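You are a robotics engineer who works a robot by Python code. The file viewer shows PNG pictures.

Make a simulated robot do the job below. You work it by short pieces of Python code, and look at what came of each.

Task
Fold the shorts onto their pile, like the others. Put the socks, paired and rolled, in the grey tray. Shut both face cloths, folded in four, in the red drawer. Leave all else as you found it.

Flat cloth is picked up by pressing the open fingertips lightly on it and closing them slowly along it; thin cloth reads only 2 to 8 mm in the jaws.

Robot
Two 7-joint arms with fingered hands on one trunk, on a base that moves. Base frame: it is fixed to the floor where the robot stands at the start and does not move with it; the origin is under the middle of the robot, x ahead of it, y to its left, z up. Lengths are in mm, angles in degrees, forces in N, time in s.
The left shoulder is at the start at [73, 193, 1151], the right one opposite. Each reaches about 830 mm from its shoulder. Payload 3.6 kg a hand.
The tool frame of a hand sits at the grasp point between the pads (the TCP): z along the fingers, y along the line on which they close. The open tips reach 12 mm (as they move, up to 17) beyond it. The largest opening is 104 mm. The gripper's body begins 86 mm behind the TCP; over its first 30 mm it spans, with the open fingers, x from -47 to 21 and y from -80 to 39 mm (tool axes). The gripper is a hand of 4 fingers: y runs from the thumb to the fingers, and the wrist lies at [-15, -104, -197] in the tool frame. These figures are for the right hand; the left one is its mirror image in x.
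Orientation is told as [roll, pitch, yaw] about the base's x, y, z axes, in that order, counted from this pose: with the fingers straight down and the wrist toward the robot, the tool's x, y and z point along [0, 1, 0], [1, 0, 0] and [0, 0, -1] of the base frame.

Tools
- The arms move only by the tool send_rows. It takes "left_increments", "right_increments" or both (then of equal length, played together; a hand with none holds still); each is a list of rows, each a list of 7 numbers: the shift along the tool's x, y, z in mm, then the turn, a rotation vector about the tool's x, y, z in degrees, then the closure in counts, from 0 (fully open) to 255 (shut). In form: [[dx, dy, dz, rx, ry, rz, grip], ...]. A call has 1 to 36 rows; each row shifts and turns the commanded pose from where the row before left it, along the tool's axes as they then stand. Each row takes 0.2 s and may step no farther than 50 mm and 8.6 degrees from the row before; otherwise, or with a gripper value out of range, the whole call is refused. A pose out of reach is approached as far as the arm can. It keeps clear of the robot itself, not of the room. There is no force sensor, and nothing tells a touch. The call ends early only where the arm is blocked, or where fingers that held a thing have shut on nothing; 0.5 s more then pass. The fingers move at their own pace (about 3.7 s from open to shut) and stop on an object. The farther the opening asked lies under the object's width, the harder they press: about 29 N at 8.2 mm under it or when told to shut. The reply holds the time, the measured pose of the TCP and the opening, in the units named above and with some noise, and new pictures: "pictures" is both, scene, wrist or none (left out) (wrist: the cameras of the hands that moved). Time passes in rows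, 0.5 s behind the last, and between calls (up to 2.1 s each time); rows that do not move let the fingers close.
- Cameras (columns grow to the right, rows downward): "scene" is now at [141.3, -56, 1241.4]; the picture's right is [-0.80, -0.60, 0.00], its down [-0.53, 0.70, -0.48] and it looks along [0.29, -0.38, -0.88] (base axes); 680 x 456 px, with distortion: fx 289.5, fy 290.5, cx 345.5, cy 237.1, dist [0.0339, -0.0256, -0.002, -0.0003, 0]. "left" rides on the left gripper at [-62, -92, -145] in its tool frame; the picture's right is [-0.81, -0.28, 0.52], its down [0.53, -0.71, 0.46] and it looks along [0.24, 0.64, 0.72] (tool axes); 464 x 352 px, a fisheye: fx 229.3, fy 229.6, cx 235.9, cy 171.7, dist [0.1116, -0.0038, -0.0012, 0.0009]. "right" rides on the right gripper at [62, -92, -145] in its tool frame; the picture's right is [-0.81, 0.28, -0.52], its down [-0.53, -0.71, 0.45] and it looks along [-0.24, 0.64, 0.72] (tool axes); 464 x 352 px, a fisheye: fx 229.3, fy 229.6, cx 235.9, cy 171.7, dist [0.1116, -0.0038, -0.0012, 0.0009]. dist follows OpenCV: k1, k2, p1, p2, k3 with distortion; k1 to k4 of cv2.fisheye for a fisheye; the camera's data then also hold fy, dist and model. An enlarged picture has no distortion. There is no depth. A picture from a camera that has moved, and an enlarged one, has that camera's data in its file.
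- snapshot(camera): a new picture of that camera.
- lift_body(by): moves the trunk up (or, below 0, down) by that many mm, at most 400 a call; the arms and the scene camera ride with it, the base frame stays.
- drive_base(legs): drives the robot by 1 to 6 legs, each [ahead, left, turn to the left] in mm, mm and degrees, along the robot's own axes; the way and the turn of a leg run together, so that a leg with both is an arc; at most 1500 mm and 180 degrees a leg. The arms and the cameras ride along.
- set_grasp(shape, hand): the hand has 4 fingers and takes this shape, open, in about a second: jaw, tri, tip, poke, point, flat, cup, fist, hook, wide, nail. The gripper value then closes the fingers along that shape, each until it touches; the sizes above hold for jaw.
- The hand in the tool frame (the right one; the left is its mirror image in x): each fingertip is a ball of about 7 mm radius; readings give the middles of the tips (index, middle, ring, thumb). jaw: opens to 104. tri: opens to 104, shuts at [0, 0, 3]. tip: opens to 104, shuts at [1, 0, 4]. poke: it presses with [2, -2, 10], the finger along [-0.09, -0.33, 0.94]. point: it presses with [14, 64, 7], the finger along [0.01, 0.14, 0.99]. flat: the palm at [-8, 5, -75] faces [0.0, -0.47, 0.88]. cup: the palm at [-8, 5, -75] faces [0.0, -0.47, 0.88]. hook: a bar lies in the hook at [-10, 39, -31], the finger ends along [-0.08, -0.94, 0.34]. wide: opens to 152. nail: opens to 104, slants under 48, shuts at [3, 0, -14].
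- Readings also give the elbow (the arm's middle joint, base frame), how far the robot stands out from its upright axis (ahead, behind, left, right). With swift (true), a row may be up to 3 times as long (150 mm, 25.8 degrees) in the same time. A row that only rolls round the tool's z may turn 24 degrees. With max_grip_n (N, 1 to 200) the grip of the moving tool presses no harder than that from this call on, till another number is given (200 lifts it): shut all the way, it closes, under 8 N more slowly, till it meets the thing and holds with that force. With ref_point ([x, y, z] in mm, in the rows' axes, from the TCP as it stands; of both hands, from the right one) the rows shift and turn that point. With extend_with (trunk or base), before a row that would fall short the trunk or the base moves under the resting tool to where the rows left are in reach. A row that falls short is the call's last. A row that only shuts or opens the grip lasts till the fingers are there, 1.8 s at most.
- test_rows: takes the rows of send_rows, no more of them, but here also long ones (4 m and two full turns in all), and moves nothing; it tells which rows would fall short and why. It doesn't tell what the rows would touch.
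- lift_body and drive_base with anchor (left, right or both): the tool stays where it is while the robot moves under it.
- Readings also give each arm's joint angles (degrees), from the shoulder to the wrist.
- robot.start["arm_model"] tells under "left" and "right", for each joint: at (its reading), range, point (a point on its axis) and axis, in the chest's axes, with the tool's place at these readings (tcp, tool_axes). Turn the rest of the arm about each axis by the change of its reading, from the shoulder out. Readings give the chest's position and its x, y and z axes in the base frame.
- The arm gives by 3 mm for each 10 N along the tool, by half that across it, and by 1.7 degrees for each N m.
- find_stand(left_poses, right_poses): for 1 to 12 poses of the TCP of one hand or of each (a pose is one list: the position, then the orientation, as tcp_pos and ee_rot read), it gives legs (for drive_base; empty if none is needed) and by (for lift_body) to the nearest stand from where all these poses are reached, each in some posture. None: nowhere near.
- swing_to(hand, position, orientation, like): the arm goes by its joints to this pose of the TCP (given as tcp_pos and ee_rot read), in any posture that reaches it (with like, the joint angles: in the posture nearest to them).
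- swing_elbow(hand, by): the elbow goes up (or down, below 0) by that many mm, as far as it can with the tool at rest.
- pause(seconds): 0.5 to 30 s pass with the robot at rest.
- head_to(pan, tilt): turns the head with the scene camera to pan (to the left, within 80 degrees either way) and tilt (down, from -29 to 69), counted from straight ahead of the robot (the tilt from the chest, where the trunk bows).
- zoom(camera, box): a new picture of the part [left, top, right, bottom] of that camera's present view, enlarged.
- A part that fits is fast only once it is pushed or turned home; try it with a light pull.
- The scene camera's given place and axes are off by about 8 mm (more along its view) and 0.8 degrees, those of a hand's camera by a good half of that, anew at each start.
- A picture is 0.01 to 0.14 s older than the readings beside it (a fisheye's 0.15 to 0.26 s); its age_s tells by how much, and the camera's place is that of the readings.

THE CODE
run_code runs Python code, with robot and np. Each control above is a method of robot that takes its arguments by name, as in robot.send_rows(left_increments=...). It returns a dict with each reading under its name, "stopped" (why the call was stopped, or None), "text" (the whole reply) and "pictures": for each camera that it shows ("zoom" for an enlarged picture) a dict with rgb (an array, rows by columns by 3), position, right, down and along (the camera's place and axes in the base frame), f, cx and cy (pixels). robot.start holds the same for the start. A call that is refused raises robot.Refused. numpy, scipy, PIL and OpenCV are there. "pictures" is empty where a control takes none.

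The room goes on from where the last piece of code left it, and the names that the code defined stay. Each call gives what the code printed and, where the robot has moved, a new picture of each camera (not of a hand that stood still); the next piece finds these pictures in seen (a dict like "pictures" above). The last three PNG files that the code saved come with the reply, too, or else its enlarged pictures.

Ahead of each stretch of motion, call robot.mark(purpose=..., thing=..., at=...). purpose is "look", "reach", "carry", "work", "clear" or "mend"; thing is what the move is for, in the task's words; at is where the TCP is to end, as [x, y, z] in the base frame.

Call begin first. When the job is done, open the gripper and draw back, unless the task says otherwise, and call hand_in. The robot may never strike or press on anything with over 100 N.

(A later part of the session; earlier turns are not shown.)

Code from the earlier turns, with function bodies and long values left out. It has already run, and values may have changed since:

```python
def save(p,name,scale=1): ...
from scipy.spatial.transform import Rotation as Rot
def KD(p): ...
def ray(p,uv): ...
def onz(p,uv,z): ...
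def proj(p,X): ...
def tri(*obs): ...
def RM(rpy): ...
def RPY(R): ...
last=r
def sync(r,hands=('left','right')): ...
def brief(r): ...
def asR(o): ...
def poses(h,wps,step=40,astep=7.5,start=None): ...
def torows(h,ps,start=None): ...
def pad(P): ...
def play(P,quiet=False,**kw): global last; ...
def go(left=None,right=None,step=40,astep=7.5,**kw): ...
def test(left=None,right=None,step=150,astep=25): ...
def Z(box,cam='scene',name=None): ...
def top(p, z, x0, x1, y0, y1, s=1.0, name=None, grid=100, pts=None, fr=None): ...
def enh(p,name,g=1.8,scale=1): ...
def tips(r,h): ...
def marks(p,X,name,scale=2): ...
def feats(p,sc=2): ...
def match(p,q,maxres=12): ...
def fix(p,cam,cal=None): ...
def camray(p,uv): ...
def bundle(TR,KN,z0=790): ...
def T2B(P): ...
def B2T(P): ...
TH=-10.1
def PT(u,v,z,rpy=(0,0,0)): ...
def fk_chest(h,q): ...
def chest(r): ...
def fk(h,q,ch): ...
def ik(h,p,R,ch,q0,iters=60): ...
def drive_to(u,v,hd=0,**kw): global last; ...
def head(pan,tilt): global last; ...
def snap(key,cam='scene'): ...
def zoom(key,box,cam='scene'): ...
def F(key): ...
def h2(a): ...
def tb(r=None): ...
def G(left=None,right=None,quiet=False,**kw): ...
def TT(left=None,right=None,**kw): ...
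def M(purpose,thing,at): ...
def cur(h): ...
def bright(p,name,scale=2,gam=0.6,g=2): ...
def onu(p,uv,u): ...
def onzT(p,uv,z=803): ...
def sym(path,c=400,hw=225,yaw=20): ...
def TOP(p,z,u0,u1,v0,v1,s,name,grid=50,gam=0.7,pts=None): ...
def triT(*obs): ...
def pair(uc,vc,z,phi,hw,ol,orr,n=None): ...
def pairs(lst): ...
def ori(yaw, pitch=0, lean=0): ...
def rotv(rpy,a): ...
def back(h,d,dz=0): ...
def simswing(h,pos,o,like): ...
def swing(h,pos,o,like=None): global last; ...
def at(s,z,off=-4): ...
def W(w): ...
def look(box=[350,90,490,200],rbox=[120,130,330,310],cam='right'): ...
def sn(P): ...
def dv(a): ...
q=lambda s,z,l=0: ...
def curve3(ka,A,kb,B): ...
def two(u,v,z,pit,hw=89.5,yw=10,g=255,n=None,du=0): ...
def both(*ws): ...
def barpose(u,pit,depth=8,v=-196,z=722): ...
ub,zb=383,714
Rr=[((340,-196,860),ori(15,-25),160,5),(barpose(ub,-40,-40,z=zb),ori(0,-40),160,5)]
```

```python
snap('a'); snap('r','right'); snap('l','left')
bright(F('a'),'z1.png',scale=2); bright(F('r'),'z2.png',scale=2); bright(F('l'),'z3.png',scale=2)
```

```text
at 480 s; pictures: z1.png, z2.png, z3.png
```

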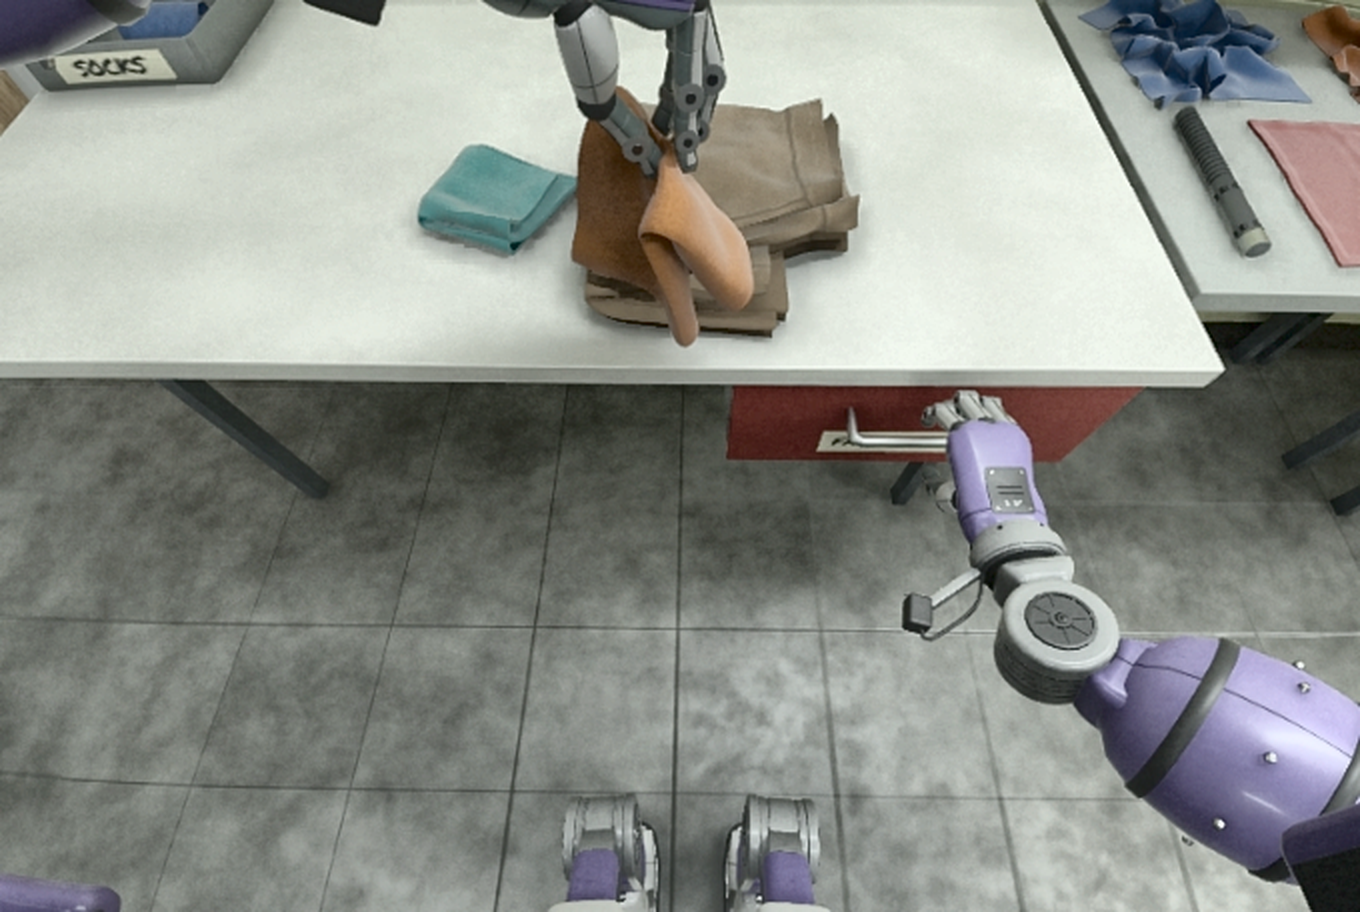

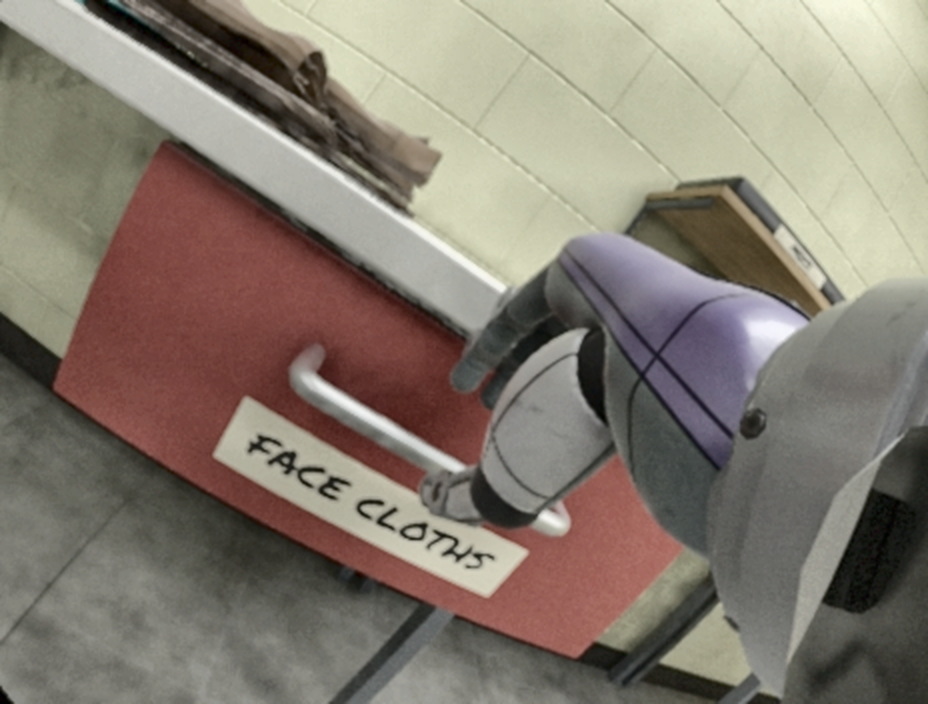

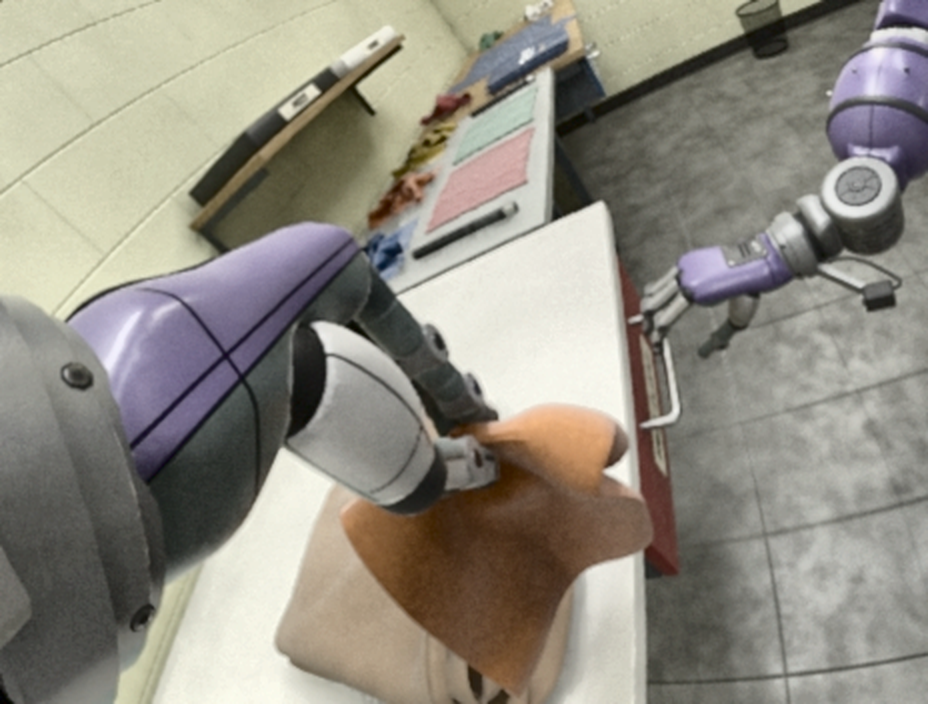

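```python
triT(('a',h2((854,438))),('r',h2((301,378))))
triT(('l',h2((676,418))),('r',h2((301,378))))
triT(('a',h2((854,438))),('l',h2((676,418))),('r',h2((301,378))))
for p in [(370,422),(420,452),(450,470)]:
    print(onu(F('r'),h2(p),383),onu(F('r'),h2(p),378))
print(last['text'])
```

```text
[ 384.3 -126.7  717.4] [0.8, 0.8]
[ 382.2 -126.8  718.6] [1.0, 1.0]
[ 382.8 -126.9  718.7] [0.9, 1.0, 1.3]
[ 383.  -162.6  716.5] [ 378.  -161.8  718.7]
[ 383. -190.  716.] [ 378.  -188.5  718.2]
[ 383.  -207.4  715.5] [ 378.  -205.4  717.7]
time: 480.1
left_tcp_pos: [407.5, -14.9, 1020.6]
left_ee_rot: [-0.2, -14.1, -79.7]
left_grip_width: 0.0
left_shape: jaw
left_fingertips: [[-6.5, 3.0, 4.3], [5.8, 4.1, 4.4], [27.7, 0.2, 0.2], [1.2, -15.5, 3.0]]
left_joint angles: [125.8, 46.8, -92.0, 109.4, 104.1, -40.6, -11.4]
left_elbow: [281.0, 400.0, 1179.0]
right_tcp_pos: [317.3, -254.8, 744.7]
right_ee_rot: [-0.1, -40.2, -10.1]
right_grip_width: 37.7
right_shape: jaw
right_fingertips: [[5.8, 27.6, 3.7], [-11.2, 26.6, 4.2], [-27.2, 27.4, 0.2], [0.2, -26.7, 3.2]]
right_joint angles: [16.9, 52.8, -38.1, 114.7, -61.1, -44.6, 105.5]
right_elbow: [-110.0, -375.0, 950.0]
right joints allow a turn about the tool's z of: [190.0, -290.0]
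trunk travel left (down, up): [-386.0, 150.0]
robot x, y, heading: [-91.6, 55.0, -9.9]
stands out: [550.0, 260.0, 460.0, 510.0]
chest position: [-33.8, 48.6, 1162.9]
chest axes: [[0.8596, -0.1479, -0.4891], [0.1695, 0.9855, 0.0], [0.482, -0.0829, 0.8722]]
head pan, tilt: [0.1, 62.1]
at 480 s; pictures: none, as the robot has not moved
```

```python
ub,zb=383,717
p=barpose(ub,-40,z=zb); print(p)
M('reach','red drawer handle',p)
r=G(right=[(p,ori(0,-40),185,4),(None,None,255,1)])
print(r['right_grip_width'],r['right_fingertips'])
look([400,170,560,270],[160,140,330,290])
```

```text
(np.float64(388.1423008774923), -196, np.float64(710.8716444550482))
t=482.8 stop=None base=[-99.7  38.1] hd=0.2 chestz=1162.9
 left: [ 403.9   56.7 1020.5] [ -0.2 -14.1 -69.6] w=0.0 g=255 cmd=[ 403.7   56.2 1020.5] lowtip=1006.8 q=[126, 47, -92, 109, 104, -41, -11]
 right: [ 388.6 -195.6  710.8] [ -0.1 -40.1   0.1] w=0.3 g=255 cmd=[ 388.1 -196.   710.9] lowtip=693.6 q=[22, 46, -39, 104, -65, -39, 108]
0.3 [[5.9, 5.9, 4.3], [-10.9, 4.6, 4.4], [-27.4, 8.0, 0.7], [-0.3, -12.5, 2.8]]
at 483 s; pictures: scene, right, z1.png, z2.png
```

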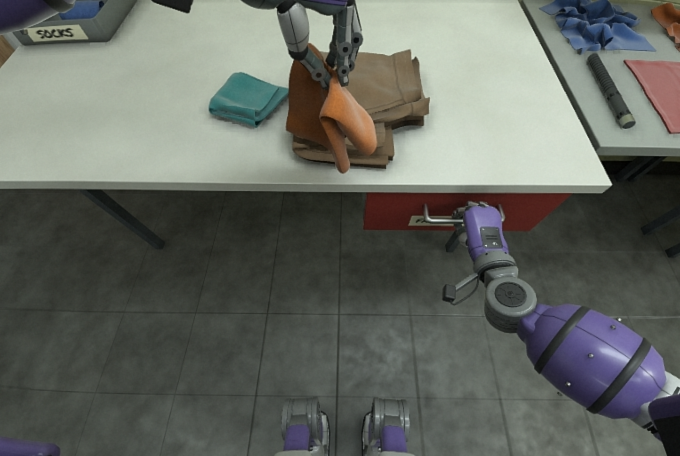

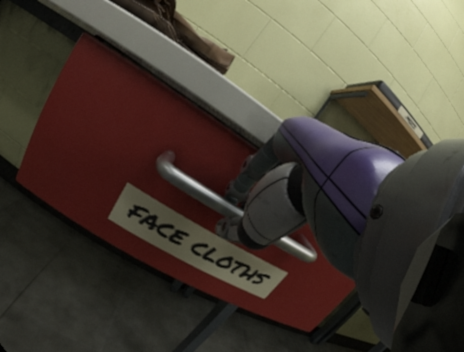

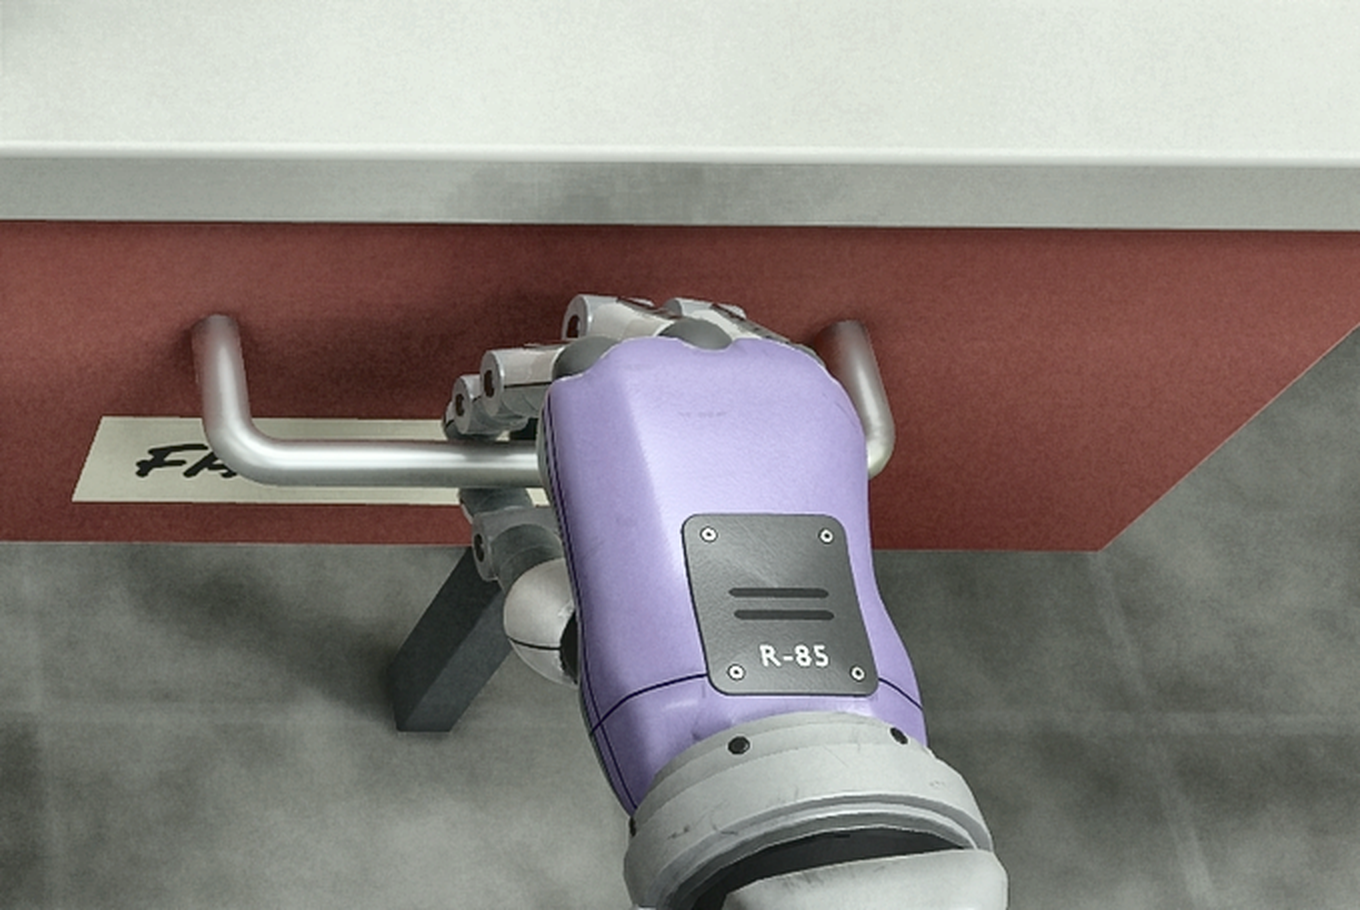

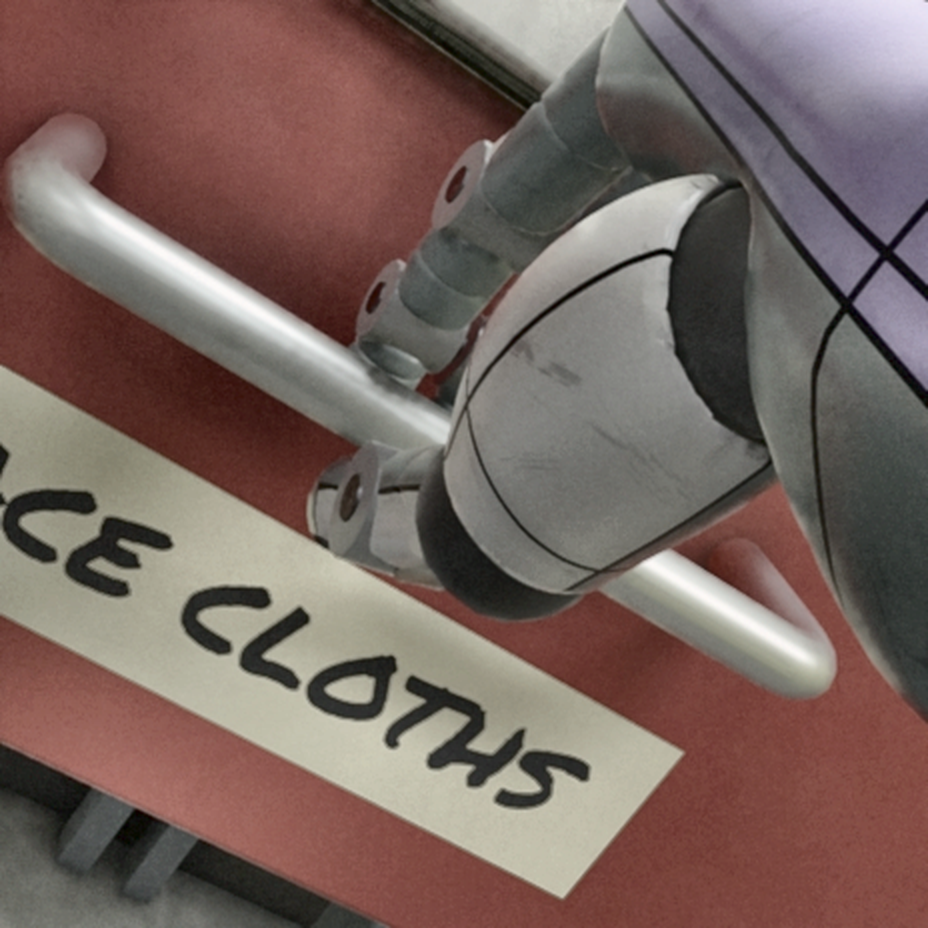

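```python
p1=barpose(ub-10,-40,z=zb); p2=barpose(ub-180,-35,z=zb)
t=TT(right=[(p1,ori(0,-40),255),(p2,ori(0,-35),255)])
if 'every row' in t['text']:
    M('work','red drawer',p2)
    r=G(right=[(p1,ori(0,-40),255,2),(p2,ori(0,-35),255,10)])
    print(r['right_grip_width'],r['right_fingertips'])
    look([340,170,640,370],[60,100,360,330])
```

```text
every row is in reach
t=485.8 stop=None base=[-99.8  38.1] hd=0.2 chestz=1163.1
 left: [ 405.5   56.4 1019.6] [ -0.3 -14.  -69.6] w=0.0 g=255 cmd=[ 403.7   56.2 1020.5] lowtip=1005.9 q=[126, 47, -92, 109, 104, -40, -11]
 right: [ 214.6 -197.1  705.4] [ -0.  -35.1  -0.1] w=0.3 g=255 cmd=[ 207.6 -196.   710.4] lowtip=695.1 q=[-4, 57, -41, 119, -79, -55, 118]
0.3 [[6.3, 6.5, 3.0], [-10.2, 1.7, 3.1], [-26.6, 8.3, 0.0], [1.6, -4.0, 1.2]]
at 486 s; pictures: scene, right, z1.png, z2.png
```

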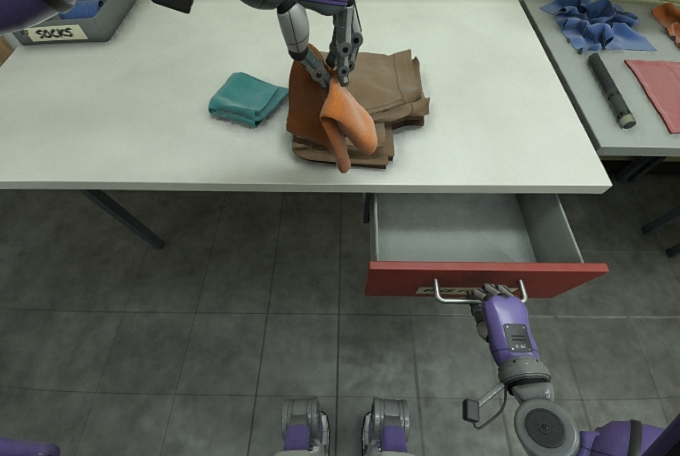

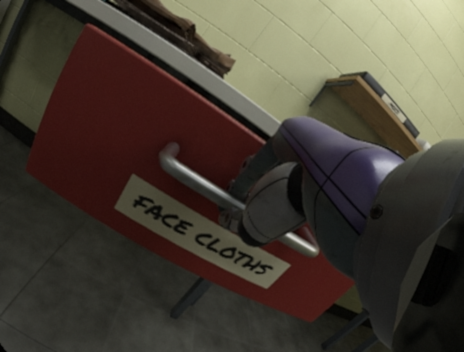

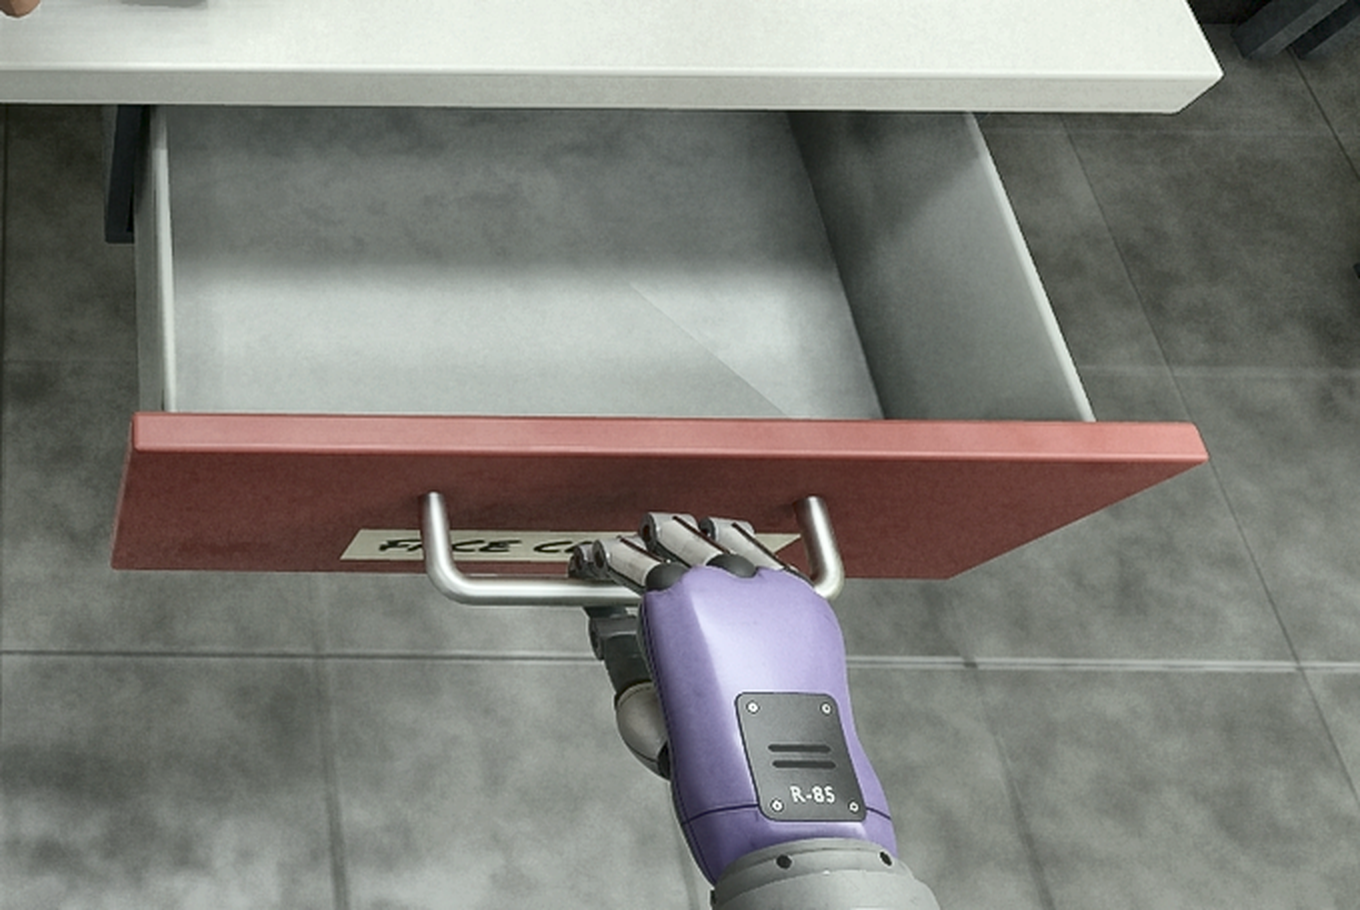

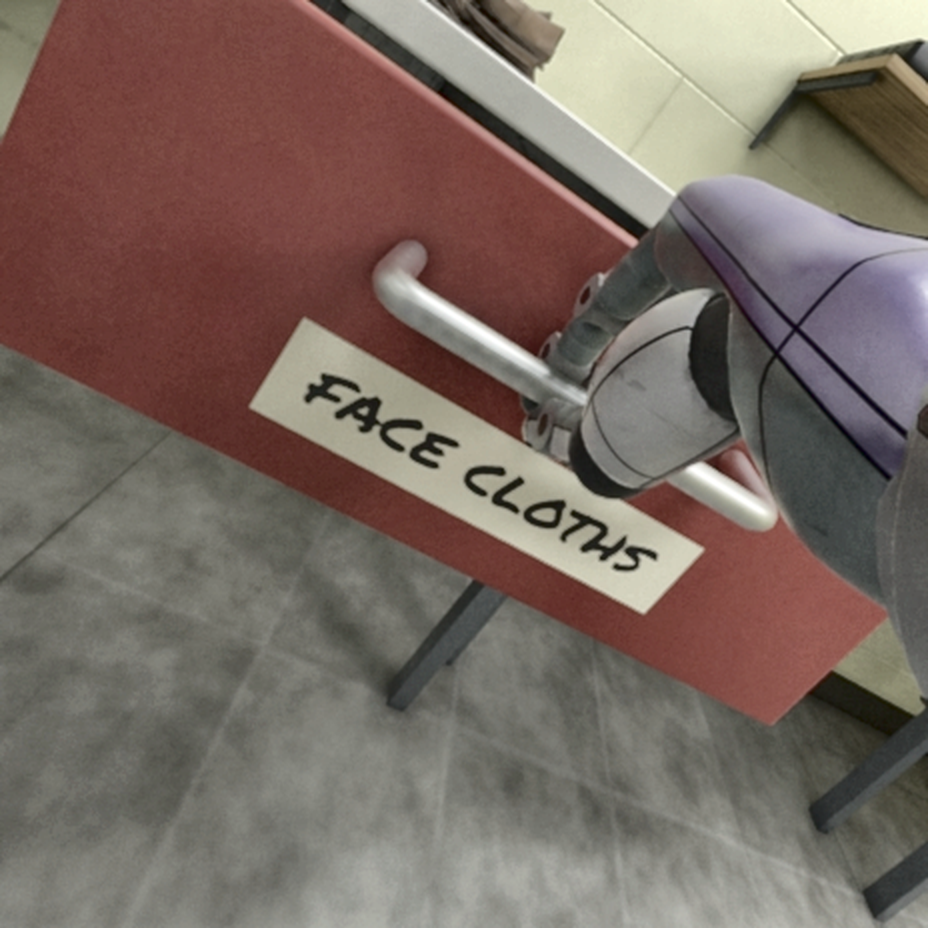

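```python
z=F('z')
for nm,p in [('front top near L',(135,448)),('front top far L',(135,413)),('near R',(1207,460)),('far R',(1195,425))]:
    print(nm,onzT(z,h2(p),772), onzT(z,h2(p),765))
triT(('z',h2((445,588))),('zr',h2((392,280))))
print('bottom L',onzT(z,h2((113,568)),606),'bottom R',onzT(z,h2((948,578)),606))
print('table edge',onzT(z,h2((600,72)),800),onzT(z,h2((600,106)),775))
for zz in (740,750,760,770):
    print(zz,'right wall top',onzT(z,h2((970,115)),zz),onzT(z,h2((1088,418)),zz),'left wall top',onzT(z,h2((158,110)),zz),onzT(z,h2((170,410)),zz))
for zz in (610,620,630):
    print(zz,'floor R',onzT(z,h2((788,115)),zz),onzT(z,h2((884,416)),zz))
print(B2T(z['position']) if 'position' in z else z.keys())
```

```text
front top near L [248.4   1.6 772. ] [251.1   1.  765. ]
front top far L [263.1   1.2 772. ] [266.1   0.7 765. ]
near R [ 249.1 -412.   772. ] [ 251.8 -418.6  765. ]
far R [ 263.6 -413.2  772. ] [ 266.6 -419.8  765. ]
[ 209.5 -127.6  718.6] [0.7, 0.7]
bottom L [249.2   0.8 606. ] bottom R [ 249.9 -415.2  606. ]
table edge [ 411.1 -198.3  800. ] [ 411.8 -208.   775. ]
740 right wall top [ 434.7 -400.1  740. ] [ 279.8 -400.1  740. ] left wall top [432.7 -16.  740. ] [278.2 -16.1 740. ]
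750 right wall top [ 427.4 -391.5  750. ] [ 275.5 -391.5  750. ] left wall top [425.4 -14.9 750. ] [274. -15. 750.]
760 right wall top [ 420.  -382.9  760. ] [ 271.2 -382.8  760. ] left wall top [418.2 -13.8 760. ] [269.7 -13.9 760. ]
770 right wall top [ 412.7 -374.2  770. ] [ 266.9 -374.2  770. ] left wall top [410.9 -12.7 770. ] [265.4 -12.8 770. ]
610 floor R [ 528.7 -404.5  610. ] [ 335.4 -405.7  610. ]
620 floor R [ 521.4 -397.5  620. ] [ 331.1 -398.8  620. ]
630 floor R [ 514.1 -390.6  630. ] [ 326.8 -391.8  630. ]
[  60.6   40.  1249.9]
at 486 s; pictures: none, as the robot has not moved
```

```python
pa=barpose(ub-196,-35,z=zb); pb=barpose(ub-250,-33,z=zb)
t=TT(right=[(pa,ori(0,-35),255),(pb,ori(0,-33),255)])
if 'every row' in t['text']:
    M('work','red drawer',pb)
    r=G(right=[(pa,ori(0,-35),255,2)])
    lag=B2T(r['right_tcp_pos'])[0]-pa[0]; print('lag',lag)
    if lag<11 and not r['stopped']:
        pm=barpose(ub-222,-34,z=zb)
        r=G(right=[(pm,ori(0,-34),255,2)])
        lag=B2T(r['right_tcp_pos'])[0]-pm[0]; print('lag',lag)
        if lag<11 and not r['stopped']:
            r=G(right=[(pb,ori(0,-33),255,2)])
    print(r['right_grip_width'],r['right_fingertips'])
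    look([340,170,660,400],[60,100,360,330])
```

```text
every row is in reach
t=486.6 stop=None base=[-99.8  38.1] hd=0.2 chestz=1163.1
 left: [ 405.5   56.1 1019.6] [ -0.3 -14.  -69.6] w=0.0 g=255 cmd=[ 403.7   56.2 1020.5] lowtip=1005.9 q=[126, 47, -92, 109, 104, -40, -11]
 right: [ 199.6 -197.1  705.5] [ -0.  -35.    0.1] w=0.3 g=255 cmd=[ 191.6 -196.   710.4] lowtip=695.2 q=[-7, 58, -41, 120, -81, -57, 120]
lag 7.961433622117966
t=487.4 stop=None base=[-99.8  38.1] hd=0.2 chestz=1163.0
 left: [ 405.3   56.2 1019.7] [ -0.3 -14.  -69.6] w=0.0 g=255 cmd=[ 403.7   56.2 1020.5] lowtip=1006.0 q=[126, 47, -92, 109, 104, -40, -11]
 right: [ 173.3 -197.2  705.4] [ -0.2 -34.3   0.3] w=0.3 g=255 cmd=[ 165.5 -196.   710.4] lowtip=695.1 q=[-9, 59, -43, 120, -84, -60, 121]
lag 7.788719256408484
t=488.1 stop=None base=[-99.8  38.1] hd=0.2 chestz=1163.0
 left: [ 405.4   56.1 1019.7] [ -0.3 -14.  -69.6] w=0.0 g=255 cmd=[ 403.7   56.2 1020.5] lowtip=1006.0 q=[126, 47, -92, 109, 104, -40, -11]
 right: [ 144.8 -197.3  705.2] [ -0.4 -33.1   0.5] w=0.3 g=255 cmd=[ 137.4 -196.   710.3] lowtip=695.0 q=[-13, 60, -44, 121, -86, -62, 122]
0.3 [[6.3, 6.5, 3.0], [-10.2, 1.7, 3.1], [-26.6, 8.3, 0.0], [1.6, -4.0, 1.2]]
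at 488 s; pictures: scene, right, z1.png, z2.png
```

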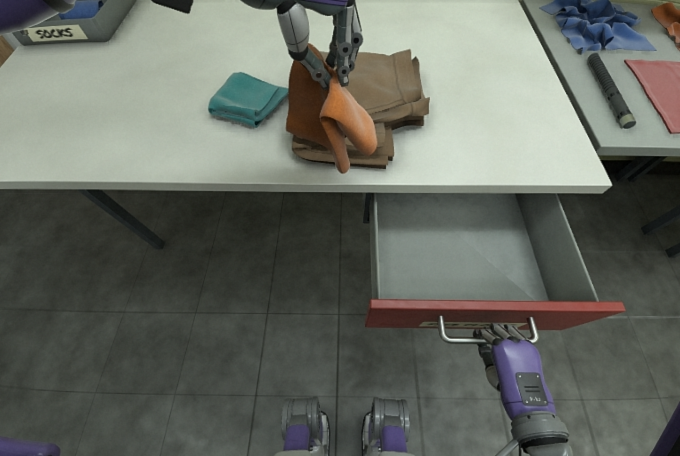

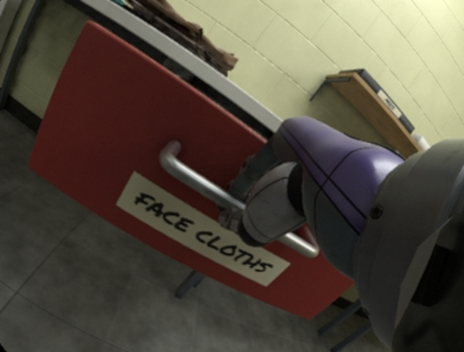

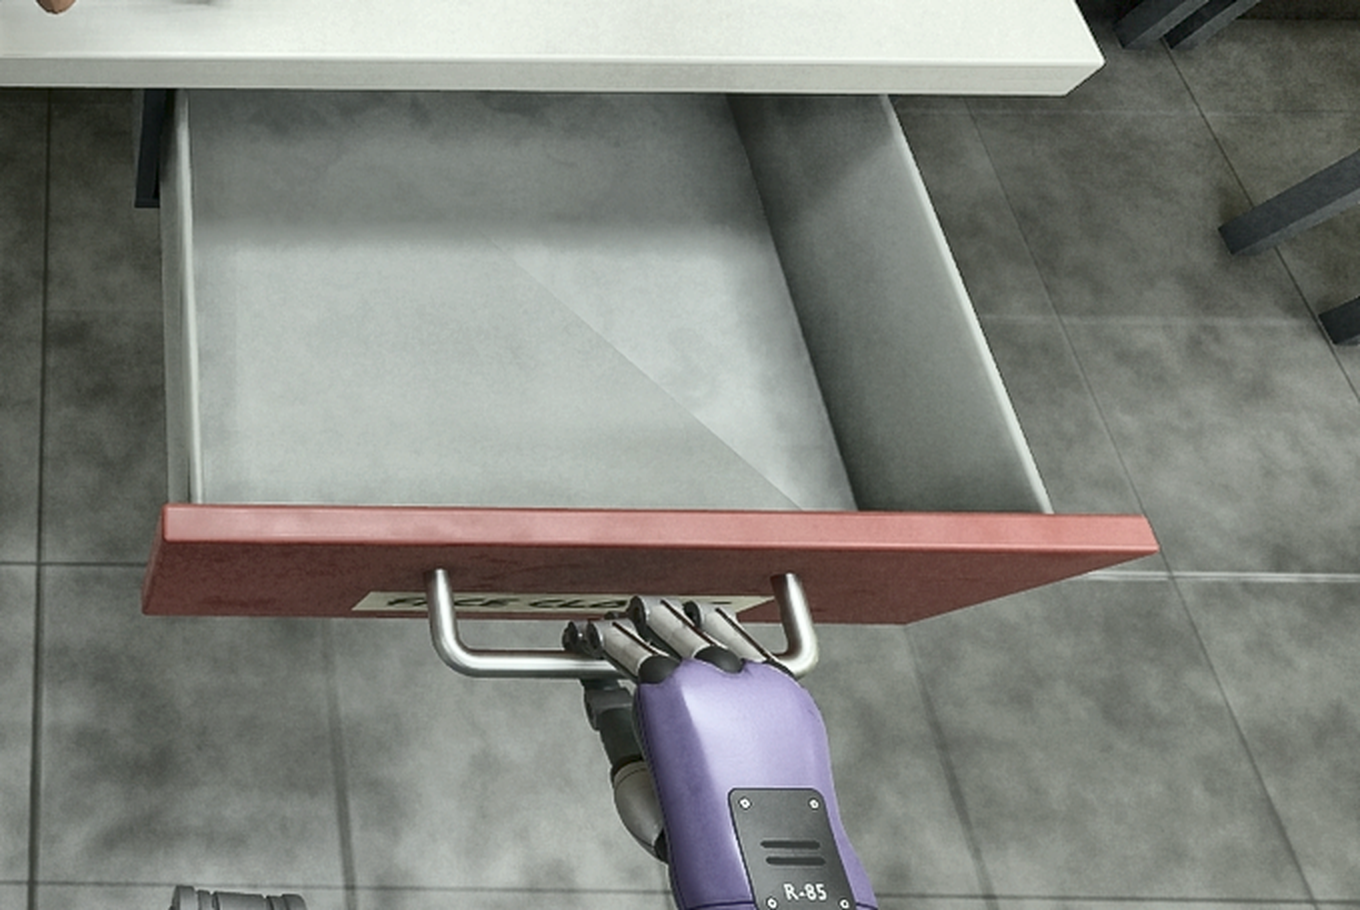

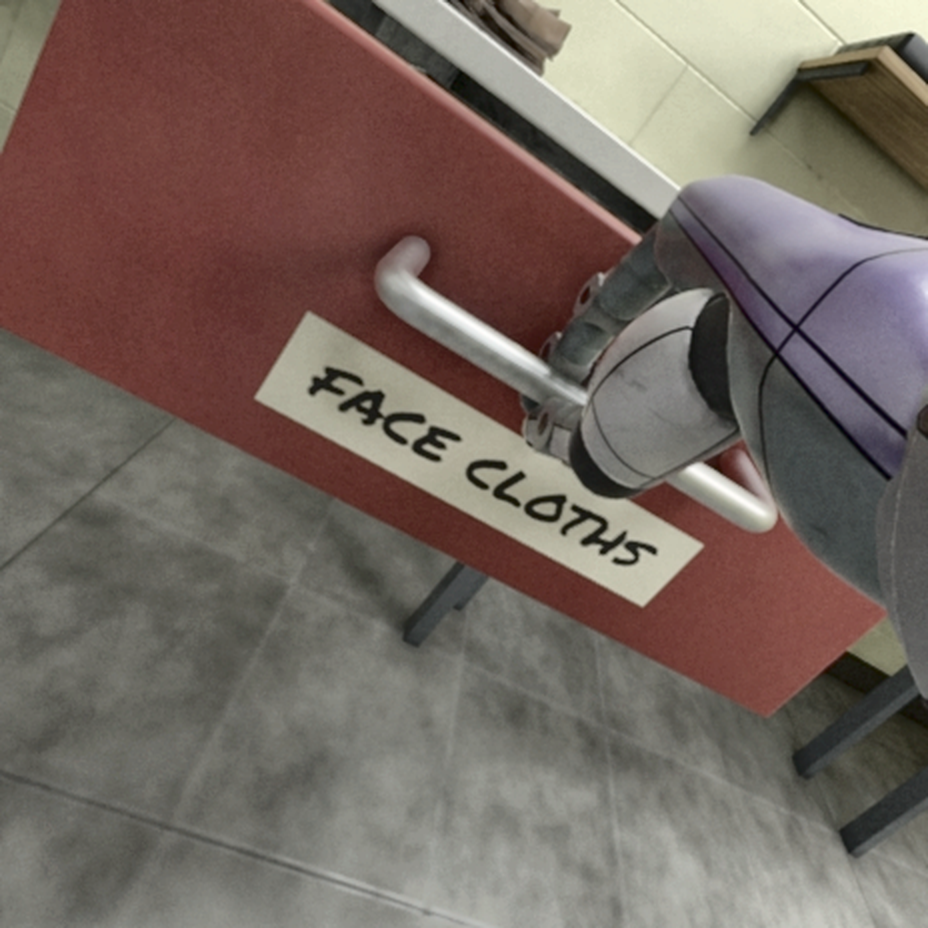

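```python
zoom('zs',[270,20,400,190]); bright(F('zs'),'z1.png',scale=2)
zoom('zl',[140,170,350,352],'left'); bright(F('zl'),'z2.png',scale=2)
print(F('zs')['rgb'].shape,F('zl')['rgb'].shape)
print(last['text'])
```

```text
(455, 680, 3) (464, 464, 3)
time: 488.1
left_tcp_pos: [408.9, -15.9, 1019.7]
left_ee_rot: [-0.3, -14.0, -79.7]
left_grip_width: 0.0
left_shape: jaw
left_fingertips: [[-6.5, 3.0, 4.3], [5.8, 4.1, 4.4], [27.7, 0.2, 0.2], [1.2, -15.5, 3.0]]
left_joint angles: [125.7, 46.8, -92.1, 109.4, 104.1, -40.5, -11.4]
left_elbow: [281.0, 400.0, 1179.0]
right_tcp_pos: [108.0, -219.6, 705.2]
right_ee_rot: [-0.4, -33.1, -9.6]
right_grip_width: 0.3
right_shape: jaw
right_fingertips: [[6.3, 6.5, 3.0], [-10.2, 1.7, 3.1], [-26.6, 8.3, 0.0], [1.6, -4.0, 1.2]]
right_joint angles: [-13.0, 60.1, -44.5, 121.2, -86.1, -62.5, 122.1]
right_elbow: [-193.0, -384.0, 1011.0]
right joints allow a turn about the tool's z of: [160.0, -90.0]
trunk travel left (down, up): [-386.0, 150.0]
robot x, y, heading: [-91.6, 55.0, -9.9]
stands out: [550.0, 260.0, 460.0, 530.0]
chest position: [-32.2, 47.7, 1163.0]
chest axes: [[0.859, -0.1475, -0.4903], [0.1695, 0.9855, 0.0005], [0.4831, -0.0835, 0.8716]]
head pan, tilt: [0.1, 62.1]
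at 488 s; pictures: z1.png, z2.png
```

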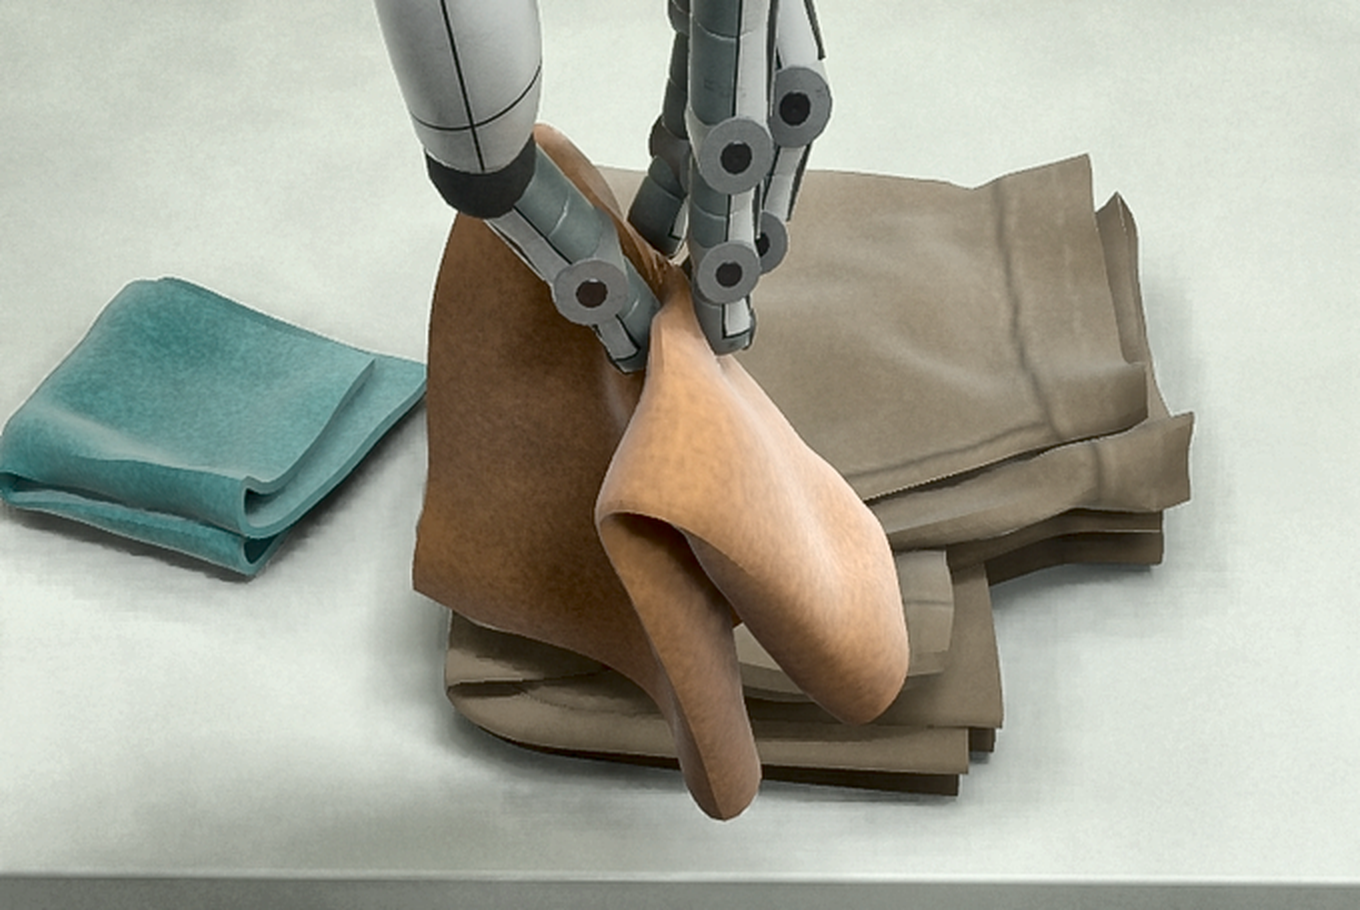

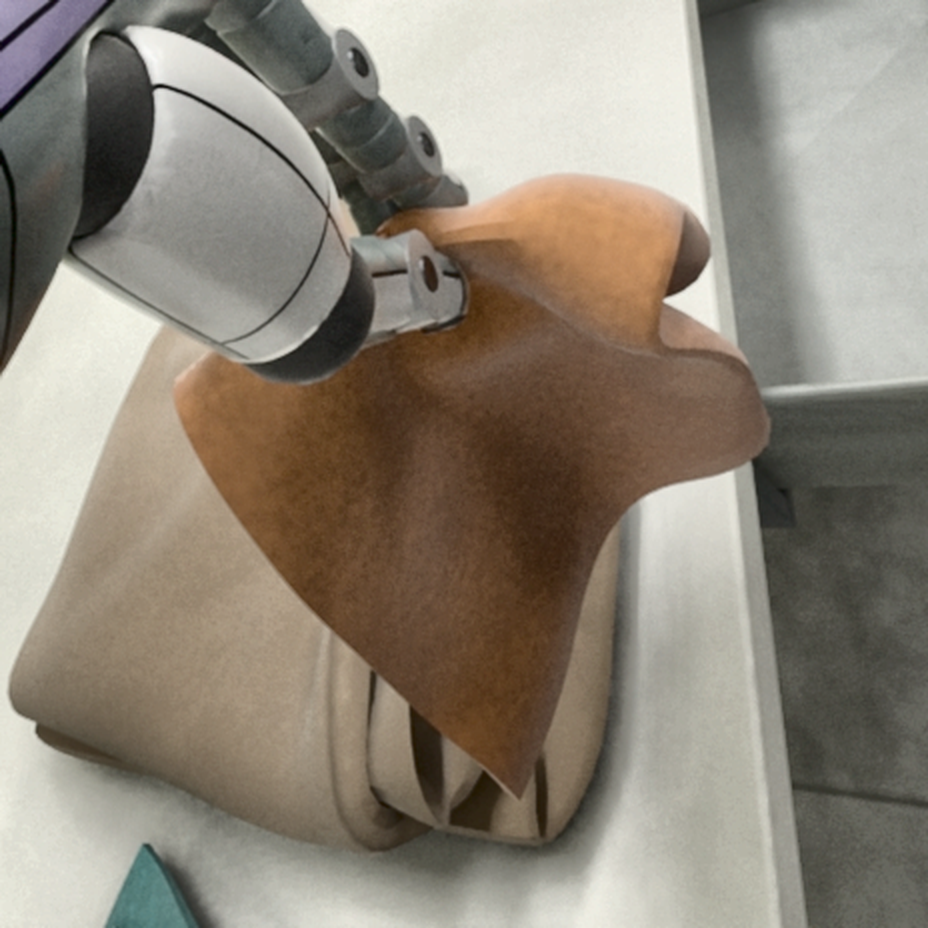

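```python
P0=B2T(last['left_tcp_pos'])
Rl=Rot.from_euler('z',-TH,degrees=True).as_matrix()@RM(last['left_ee_rot'])
pts={}
for nm,a,b in [('bottom far corner',(414,590),(519,798)),('bottom near tip',(722,818),(768,430)),('top near tip',(860,722),(708,245)),('nose near',(600,515),(660,345)),('nose far',(540,127),(178,385))]:
    X=triT(('zs',h2(a)),('zl',h2(b))); pts[nm]=X
    print(nm,'rel',X-P0,'tool',Rl.T@(X-P0))
```

```text
[439.1 144.5 903.7] [0.6, 0.6]
bottom far corner rel [  33.8   88.4 -116. ] tool [ 63. -97.  95.]
[376.6  50.1 873.4] [0.1, 0.1]
bottom near tip rel [ -28.7   -5.9 -146.3] tool [-28.3 -39.7 141. ]
[375.   11.  916.9] [0.4, 0.4]
top near tip rel [ -30.4  -45.  -102.8] tool [-43.6   5.8 107.7]
[362.8  77.5 994.4] [1.2, 1.2]
nose near rel [-42.5  21.4 -25.3] tool [-32.3 -40.   16.2]
[ 450.2   92.5 1032.7] [0.2, 0.2]
nose far rel [44.8 36.5 13. ] tool [ 54.7 -14.9 -17.4]
at 488 s; pictures: none, as the robot has not moved
```

```python
wp=[((330,-60,985),ori(-82,-4),255),((298,-190,900),ori(-90,8),255),((298,-200,810),ori(-90,12),255),((298,-235,765),ori(-90,14),255),((298,-290,710),ori(-90,14),255),((298,-335,648),ori(-90,12),255)]
t=TT(left=wp)
wp=[((330,-60,985),ori(-82,-4),255),((298,-190,900),ori(-90,8),255),((298,-200,810),ori(-90,22),255),((298,-235,765),ori(-90,22),255),((298,-290,710),ori(-90,20),255),((298,-335,648),ori(-90,12),255)]
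t=TT(left=wp)
print(B2T(last['right_tcp_pos']))
```

```text
left hand would fall short: row 6, 7 (row 6: joint 2 at its end (1 is at the shoulder); short by 72.0 mm and 0.0 degrees; no clear posture reaches the last pose from here; it does with the base 0.0 mm ahead and -100.0 to the left and the trunk moved by -150.0; with extend_with the robot looks for a place from which the rows are in reach)
left hand would fall short: row 5, 6, 7 (row 5: joint 2 at its end (1 is at the shoulder); short by 35.0 mm and 0.0 degrees; no clear posture reaches the last pose from here; it does with the base 0.0 mm ahead and -100.0 to the left and the trunk moved by -150.0; with extend_with the robot looks for a place from which the rows are in reach)
[ 144.8 -197.3  705.2]
at 488 s; pictures: scene
```

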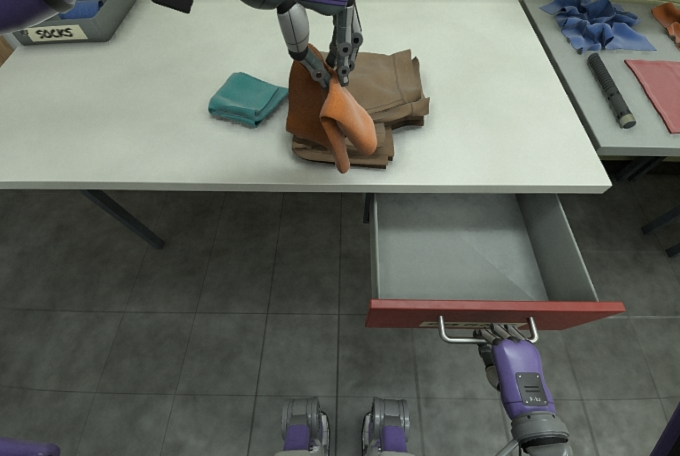

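```python
import io,contextlib
def TQ(left=None,right=None):
    with contextlib.redirect_stdout(io.StringIO()):
        t=TT(left=left,right=right)
    return t
def ok(left=None,right=None):
    return 'every row' in TQ(left,right)['text']
for yaw in (-100,-90,-75,-60):
    for pit in (-25,-10,0,10):
        best=None
        for v in (-340,-310,-280,-250,-220,-190,-160,-130):
            if ok(left=[((330,-60,985),ori(-82,-4),255),((298,v+100,820),ori(yaw,pit),255),((298,v,648),ori(yaw,pit),255)]):
                best=v;break
        print(yaw,pit,best)
```

```text
-100 -25 -220
-100 -10 -220
-100 0 -220
-100 10 -190
-90 -25 -250
-90 -10 -250
-90 0 -220
-90 10 -220
-75 -25 -280
-75 -10 -280
-75 0 -250
-75 10 -220
-60 -25 -310
-60 -10 -280
-60 0 -250
-60 10 -220
at 488 s; pictures: scene
```

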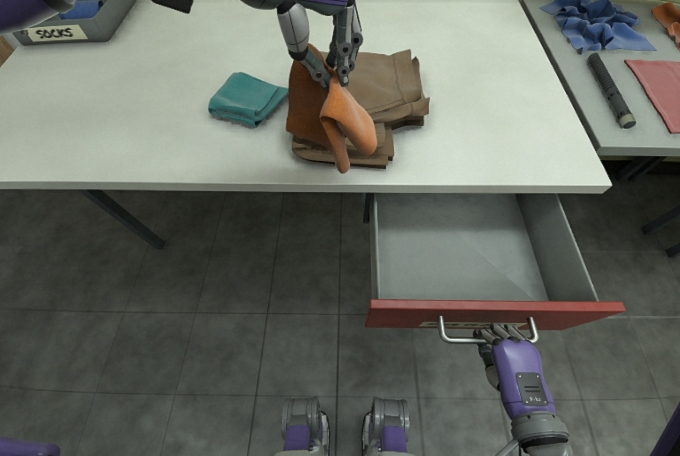

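```python
dvv=135
sh=lambda p:(p[0],p[1]+dvv,p[2])
print('lay',ok(left=[(sh((298,-200,930)),ori(-90,8),255),(sh((298,-200,810)),ori(-90,12),255),(sh((298,-235,765)),ori(-90,14),255),(sh((298,-290,710)),ori(-90,14),255),(sh((298,-335,648)),ori(-90,10),255)]))
print('teal near',ok(left=[(sh((500,200,950)),ori(-40,-10),255),(sh((580,300,880)),ori(-20,-17),255),(sh((590,296,815)),ori(-20,-17),255)]))
print('teal nose',ok(left=[(sh((500,200,950)),ori(-80,-10),255),(sh((640,320,880)),ori(-100,-17),255),(sh((640,320,815)),ori(-100,-17),255)]))
print('retreat',ok(right=[((143,-197,708),ori(0,-33),170),((115,-200,755),ori(0,-30),170),((100,-290,810),ori(0,-25),170)]))
print(onzT(F('a'),(340,455),0),onzT(F('a'),(340,455),717),onzT(F('a'),(390,400),100))
```

```text
lay True
teal near True
teal nose False
retreat True
[-139.5   59.9    0. ] [-24.7  48.2 717. ] [  31.7 -110.4  100. ]
at 488 s; pictures: scene
```

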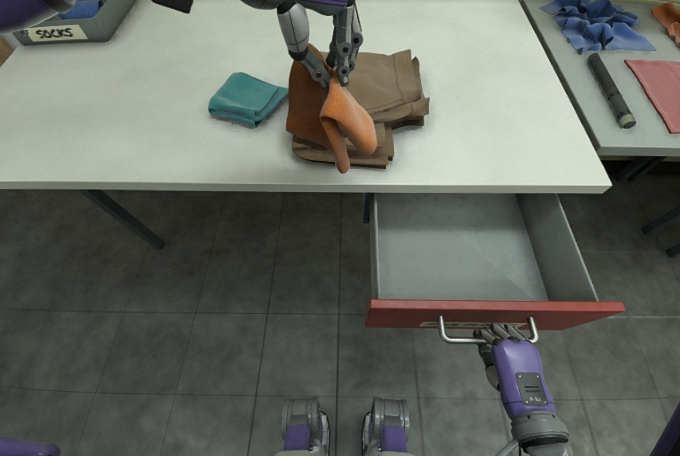

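```python
M('clear','red drawer handle',(100,-270,810))
r=G(right=[((144,-197,707),ori(0,-33),185,1),(None,None,178,1)])
if not r['stopped']:
    M('carry','orange face cloth',(298,-200,930))
    r=G(right=[((116,-197,750),ori(0,-32),178,3),((100,-270,815),ori(0,-28),178,4)],
        left=[((298,-65,930),ori(-90,8),255,7)])
if not r['stopped']:
    r=drive_to(-100,38-135,0)
    tb(r)
snap('a'); snap('l','left')
bright(F('a'),'z1.png',scale=2); bright(F('l'),'z2.png',scale=2)
```

```text
t=489.5 stop=None base=[-99.8  38.1] hd=0.2 chestz=1163.1
 left: [ 403.7   56.7 1020.3] [ -0.2 -14.1 -69.6] w=0.0 g=255 cmd=[ 403.7   56.2 1020.5] lowtip=1006.6 q=[126, 47, -92, 109, 104, -40, -11]
 right: [ 144.  -196.3  707.5] [ -0.3 -33.1   0.3] w=33.9 g=178 cmd=[ 144. -197.  707.] lowtip=685.5 q=[-13, 60, -44, 122, -86, -63, 122]
t=491.5 stop=None base=[-99.8  38.2] hd=0.2 chestz=1163.8
 left: [297.4 -64.  929.9] [ -0.1   8.  -90. ] w=0.0 g=255 cmd=[298. -65. 930.] lowtip=917.9 q=[127, 16, -101, 107, 95, -51, -1]
 right: [  99.8 -269.   815.9] [ -0.  -28.2   0.1] w=33.9 g=178 cmd=[ 100. -270.  815.] lowtip=795.6 q=[-34, 99, -47, 140, -82, -91, 136]
t=493.6 stopped=None base=[-111.3, -73.9, -9.8] chest=[-58.2, -84.6, 1163.7] trunk=[-388.0, 149.0]
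 left: [256.9, -250.2, 929.9] [0.0, 7.9, -100.3] w=0.0 q=[126.7, 16.1, -100.7, 106.7, 95.0, -50.7, -1.0] elb=[304.0, 107.0, 1189.0] | cmd [ 256.9 -250.2  929.9]
 right: [25.7, -416.1, 815.5] [0.0, -28.2, -10.2] w=33.9 q=[-33.5, 98.5, -46.7, 140.2, -82.2, -90.6, 136.3] elb=[-98.0, -589.0, 1148.0] | cmd [  25.7 -416.1  815.5]
base in T [-96.6 -92.3] 0.29999999999999893
t=493.6 stop=None base=[-96.6 -92.3] hd=0.3 chestz=1163.7
 left: [ 296.8 -201.3  929.9] [  0.    7.9 -90.2] w=0.0 g=255 cmd=[ 296.8 -201.3  929.9] lowtip=917.9 q=[127, 16, -101, 107, 95, -51, -1]
 right: [  98.3 -405.1  815.5] [ -0.  -28.2  -0.1] w=33.9 g=178 cmd=[  98.3 -405.1  815.5] lowtip=795.2 q=[-34, 98, -47, 140, -82, -91, 136]
at 494 s; pictures: scene, right, left, z1.png, z2.png
```

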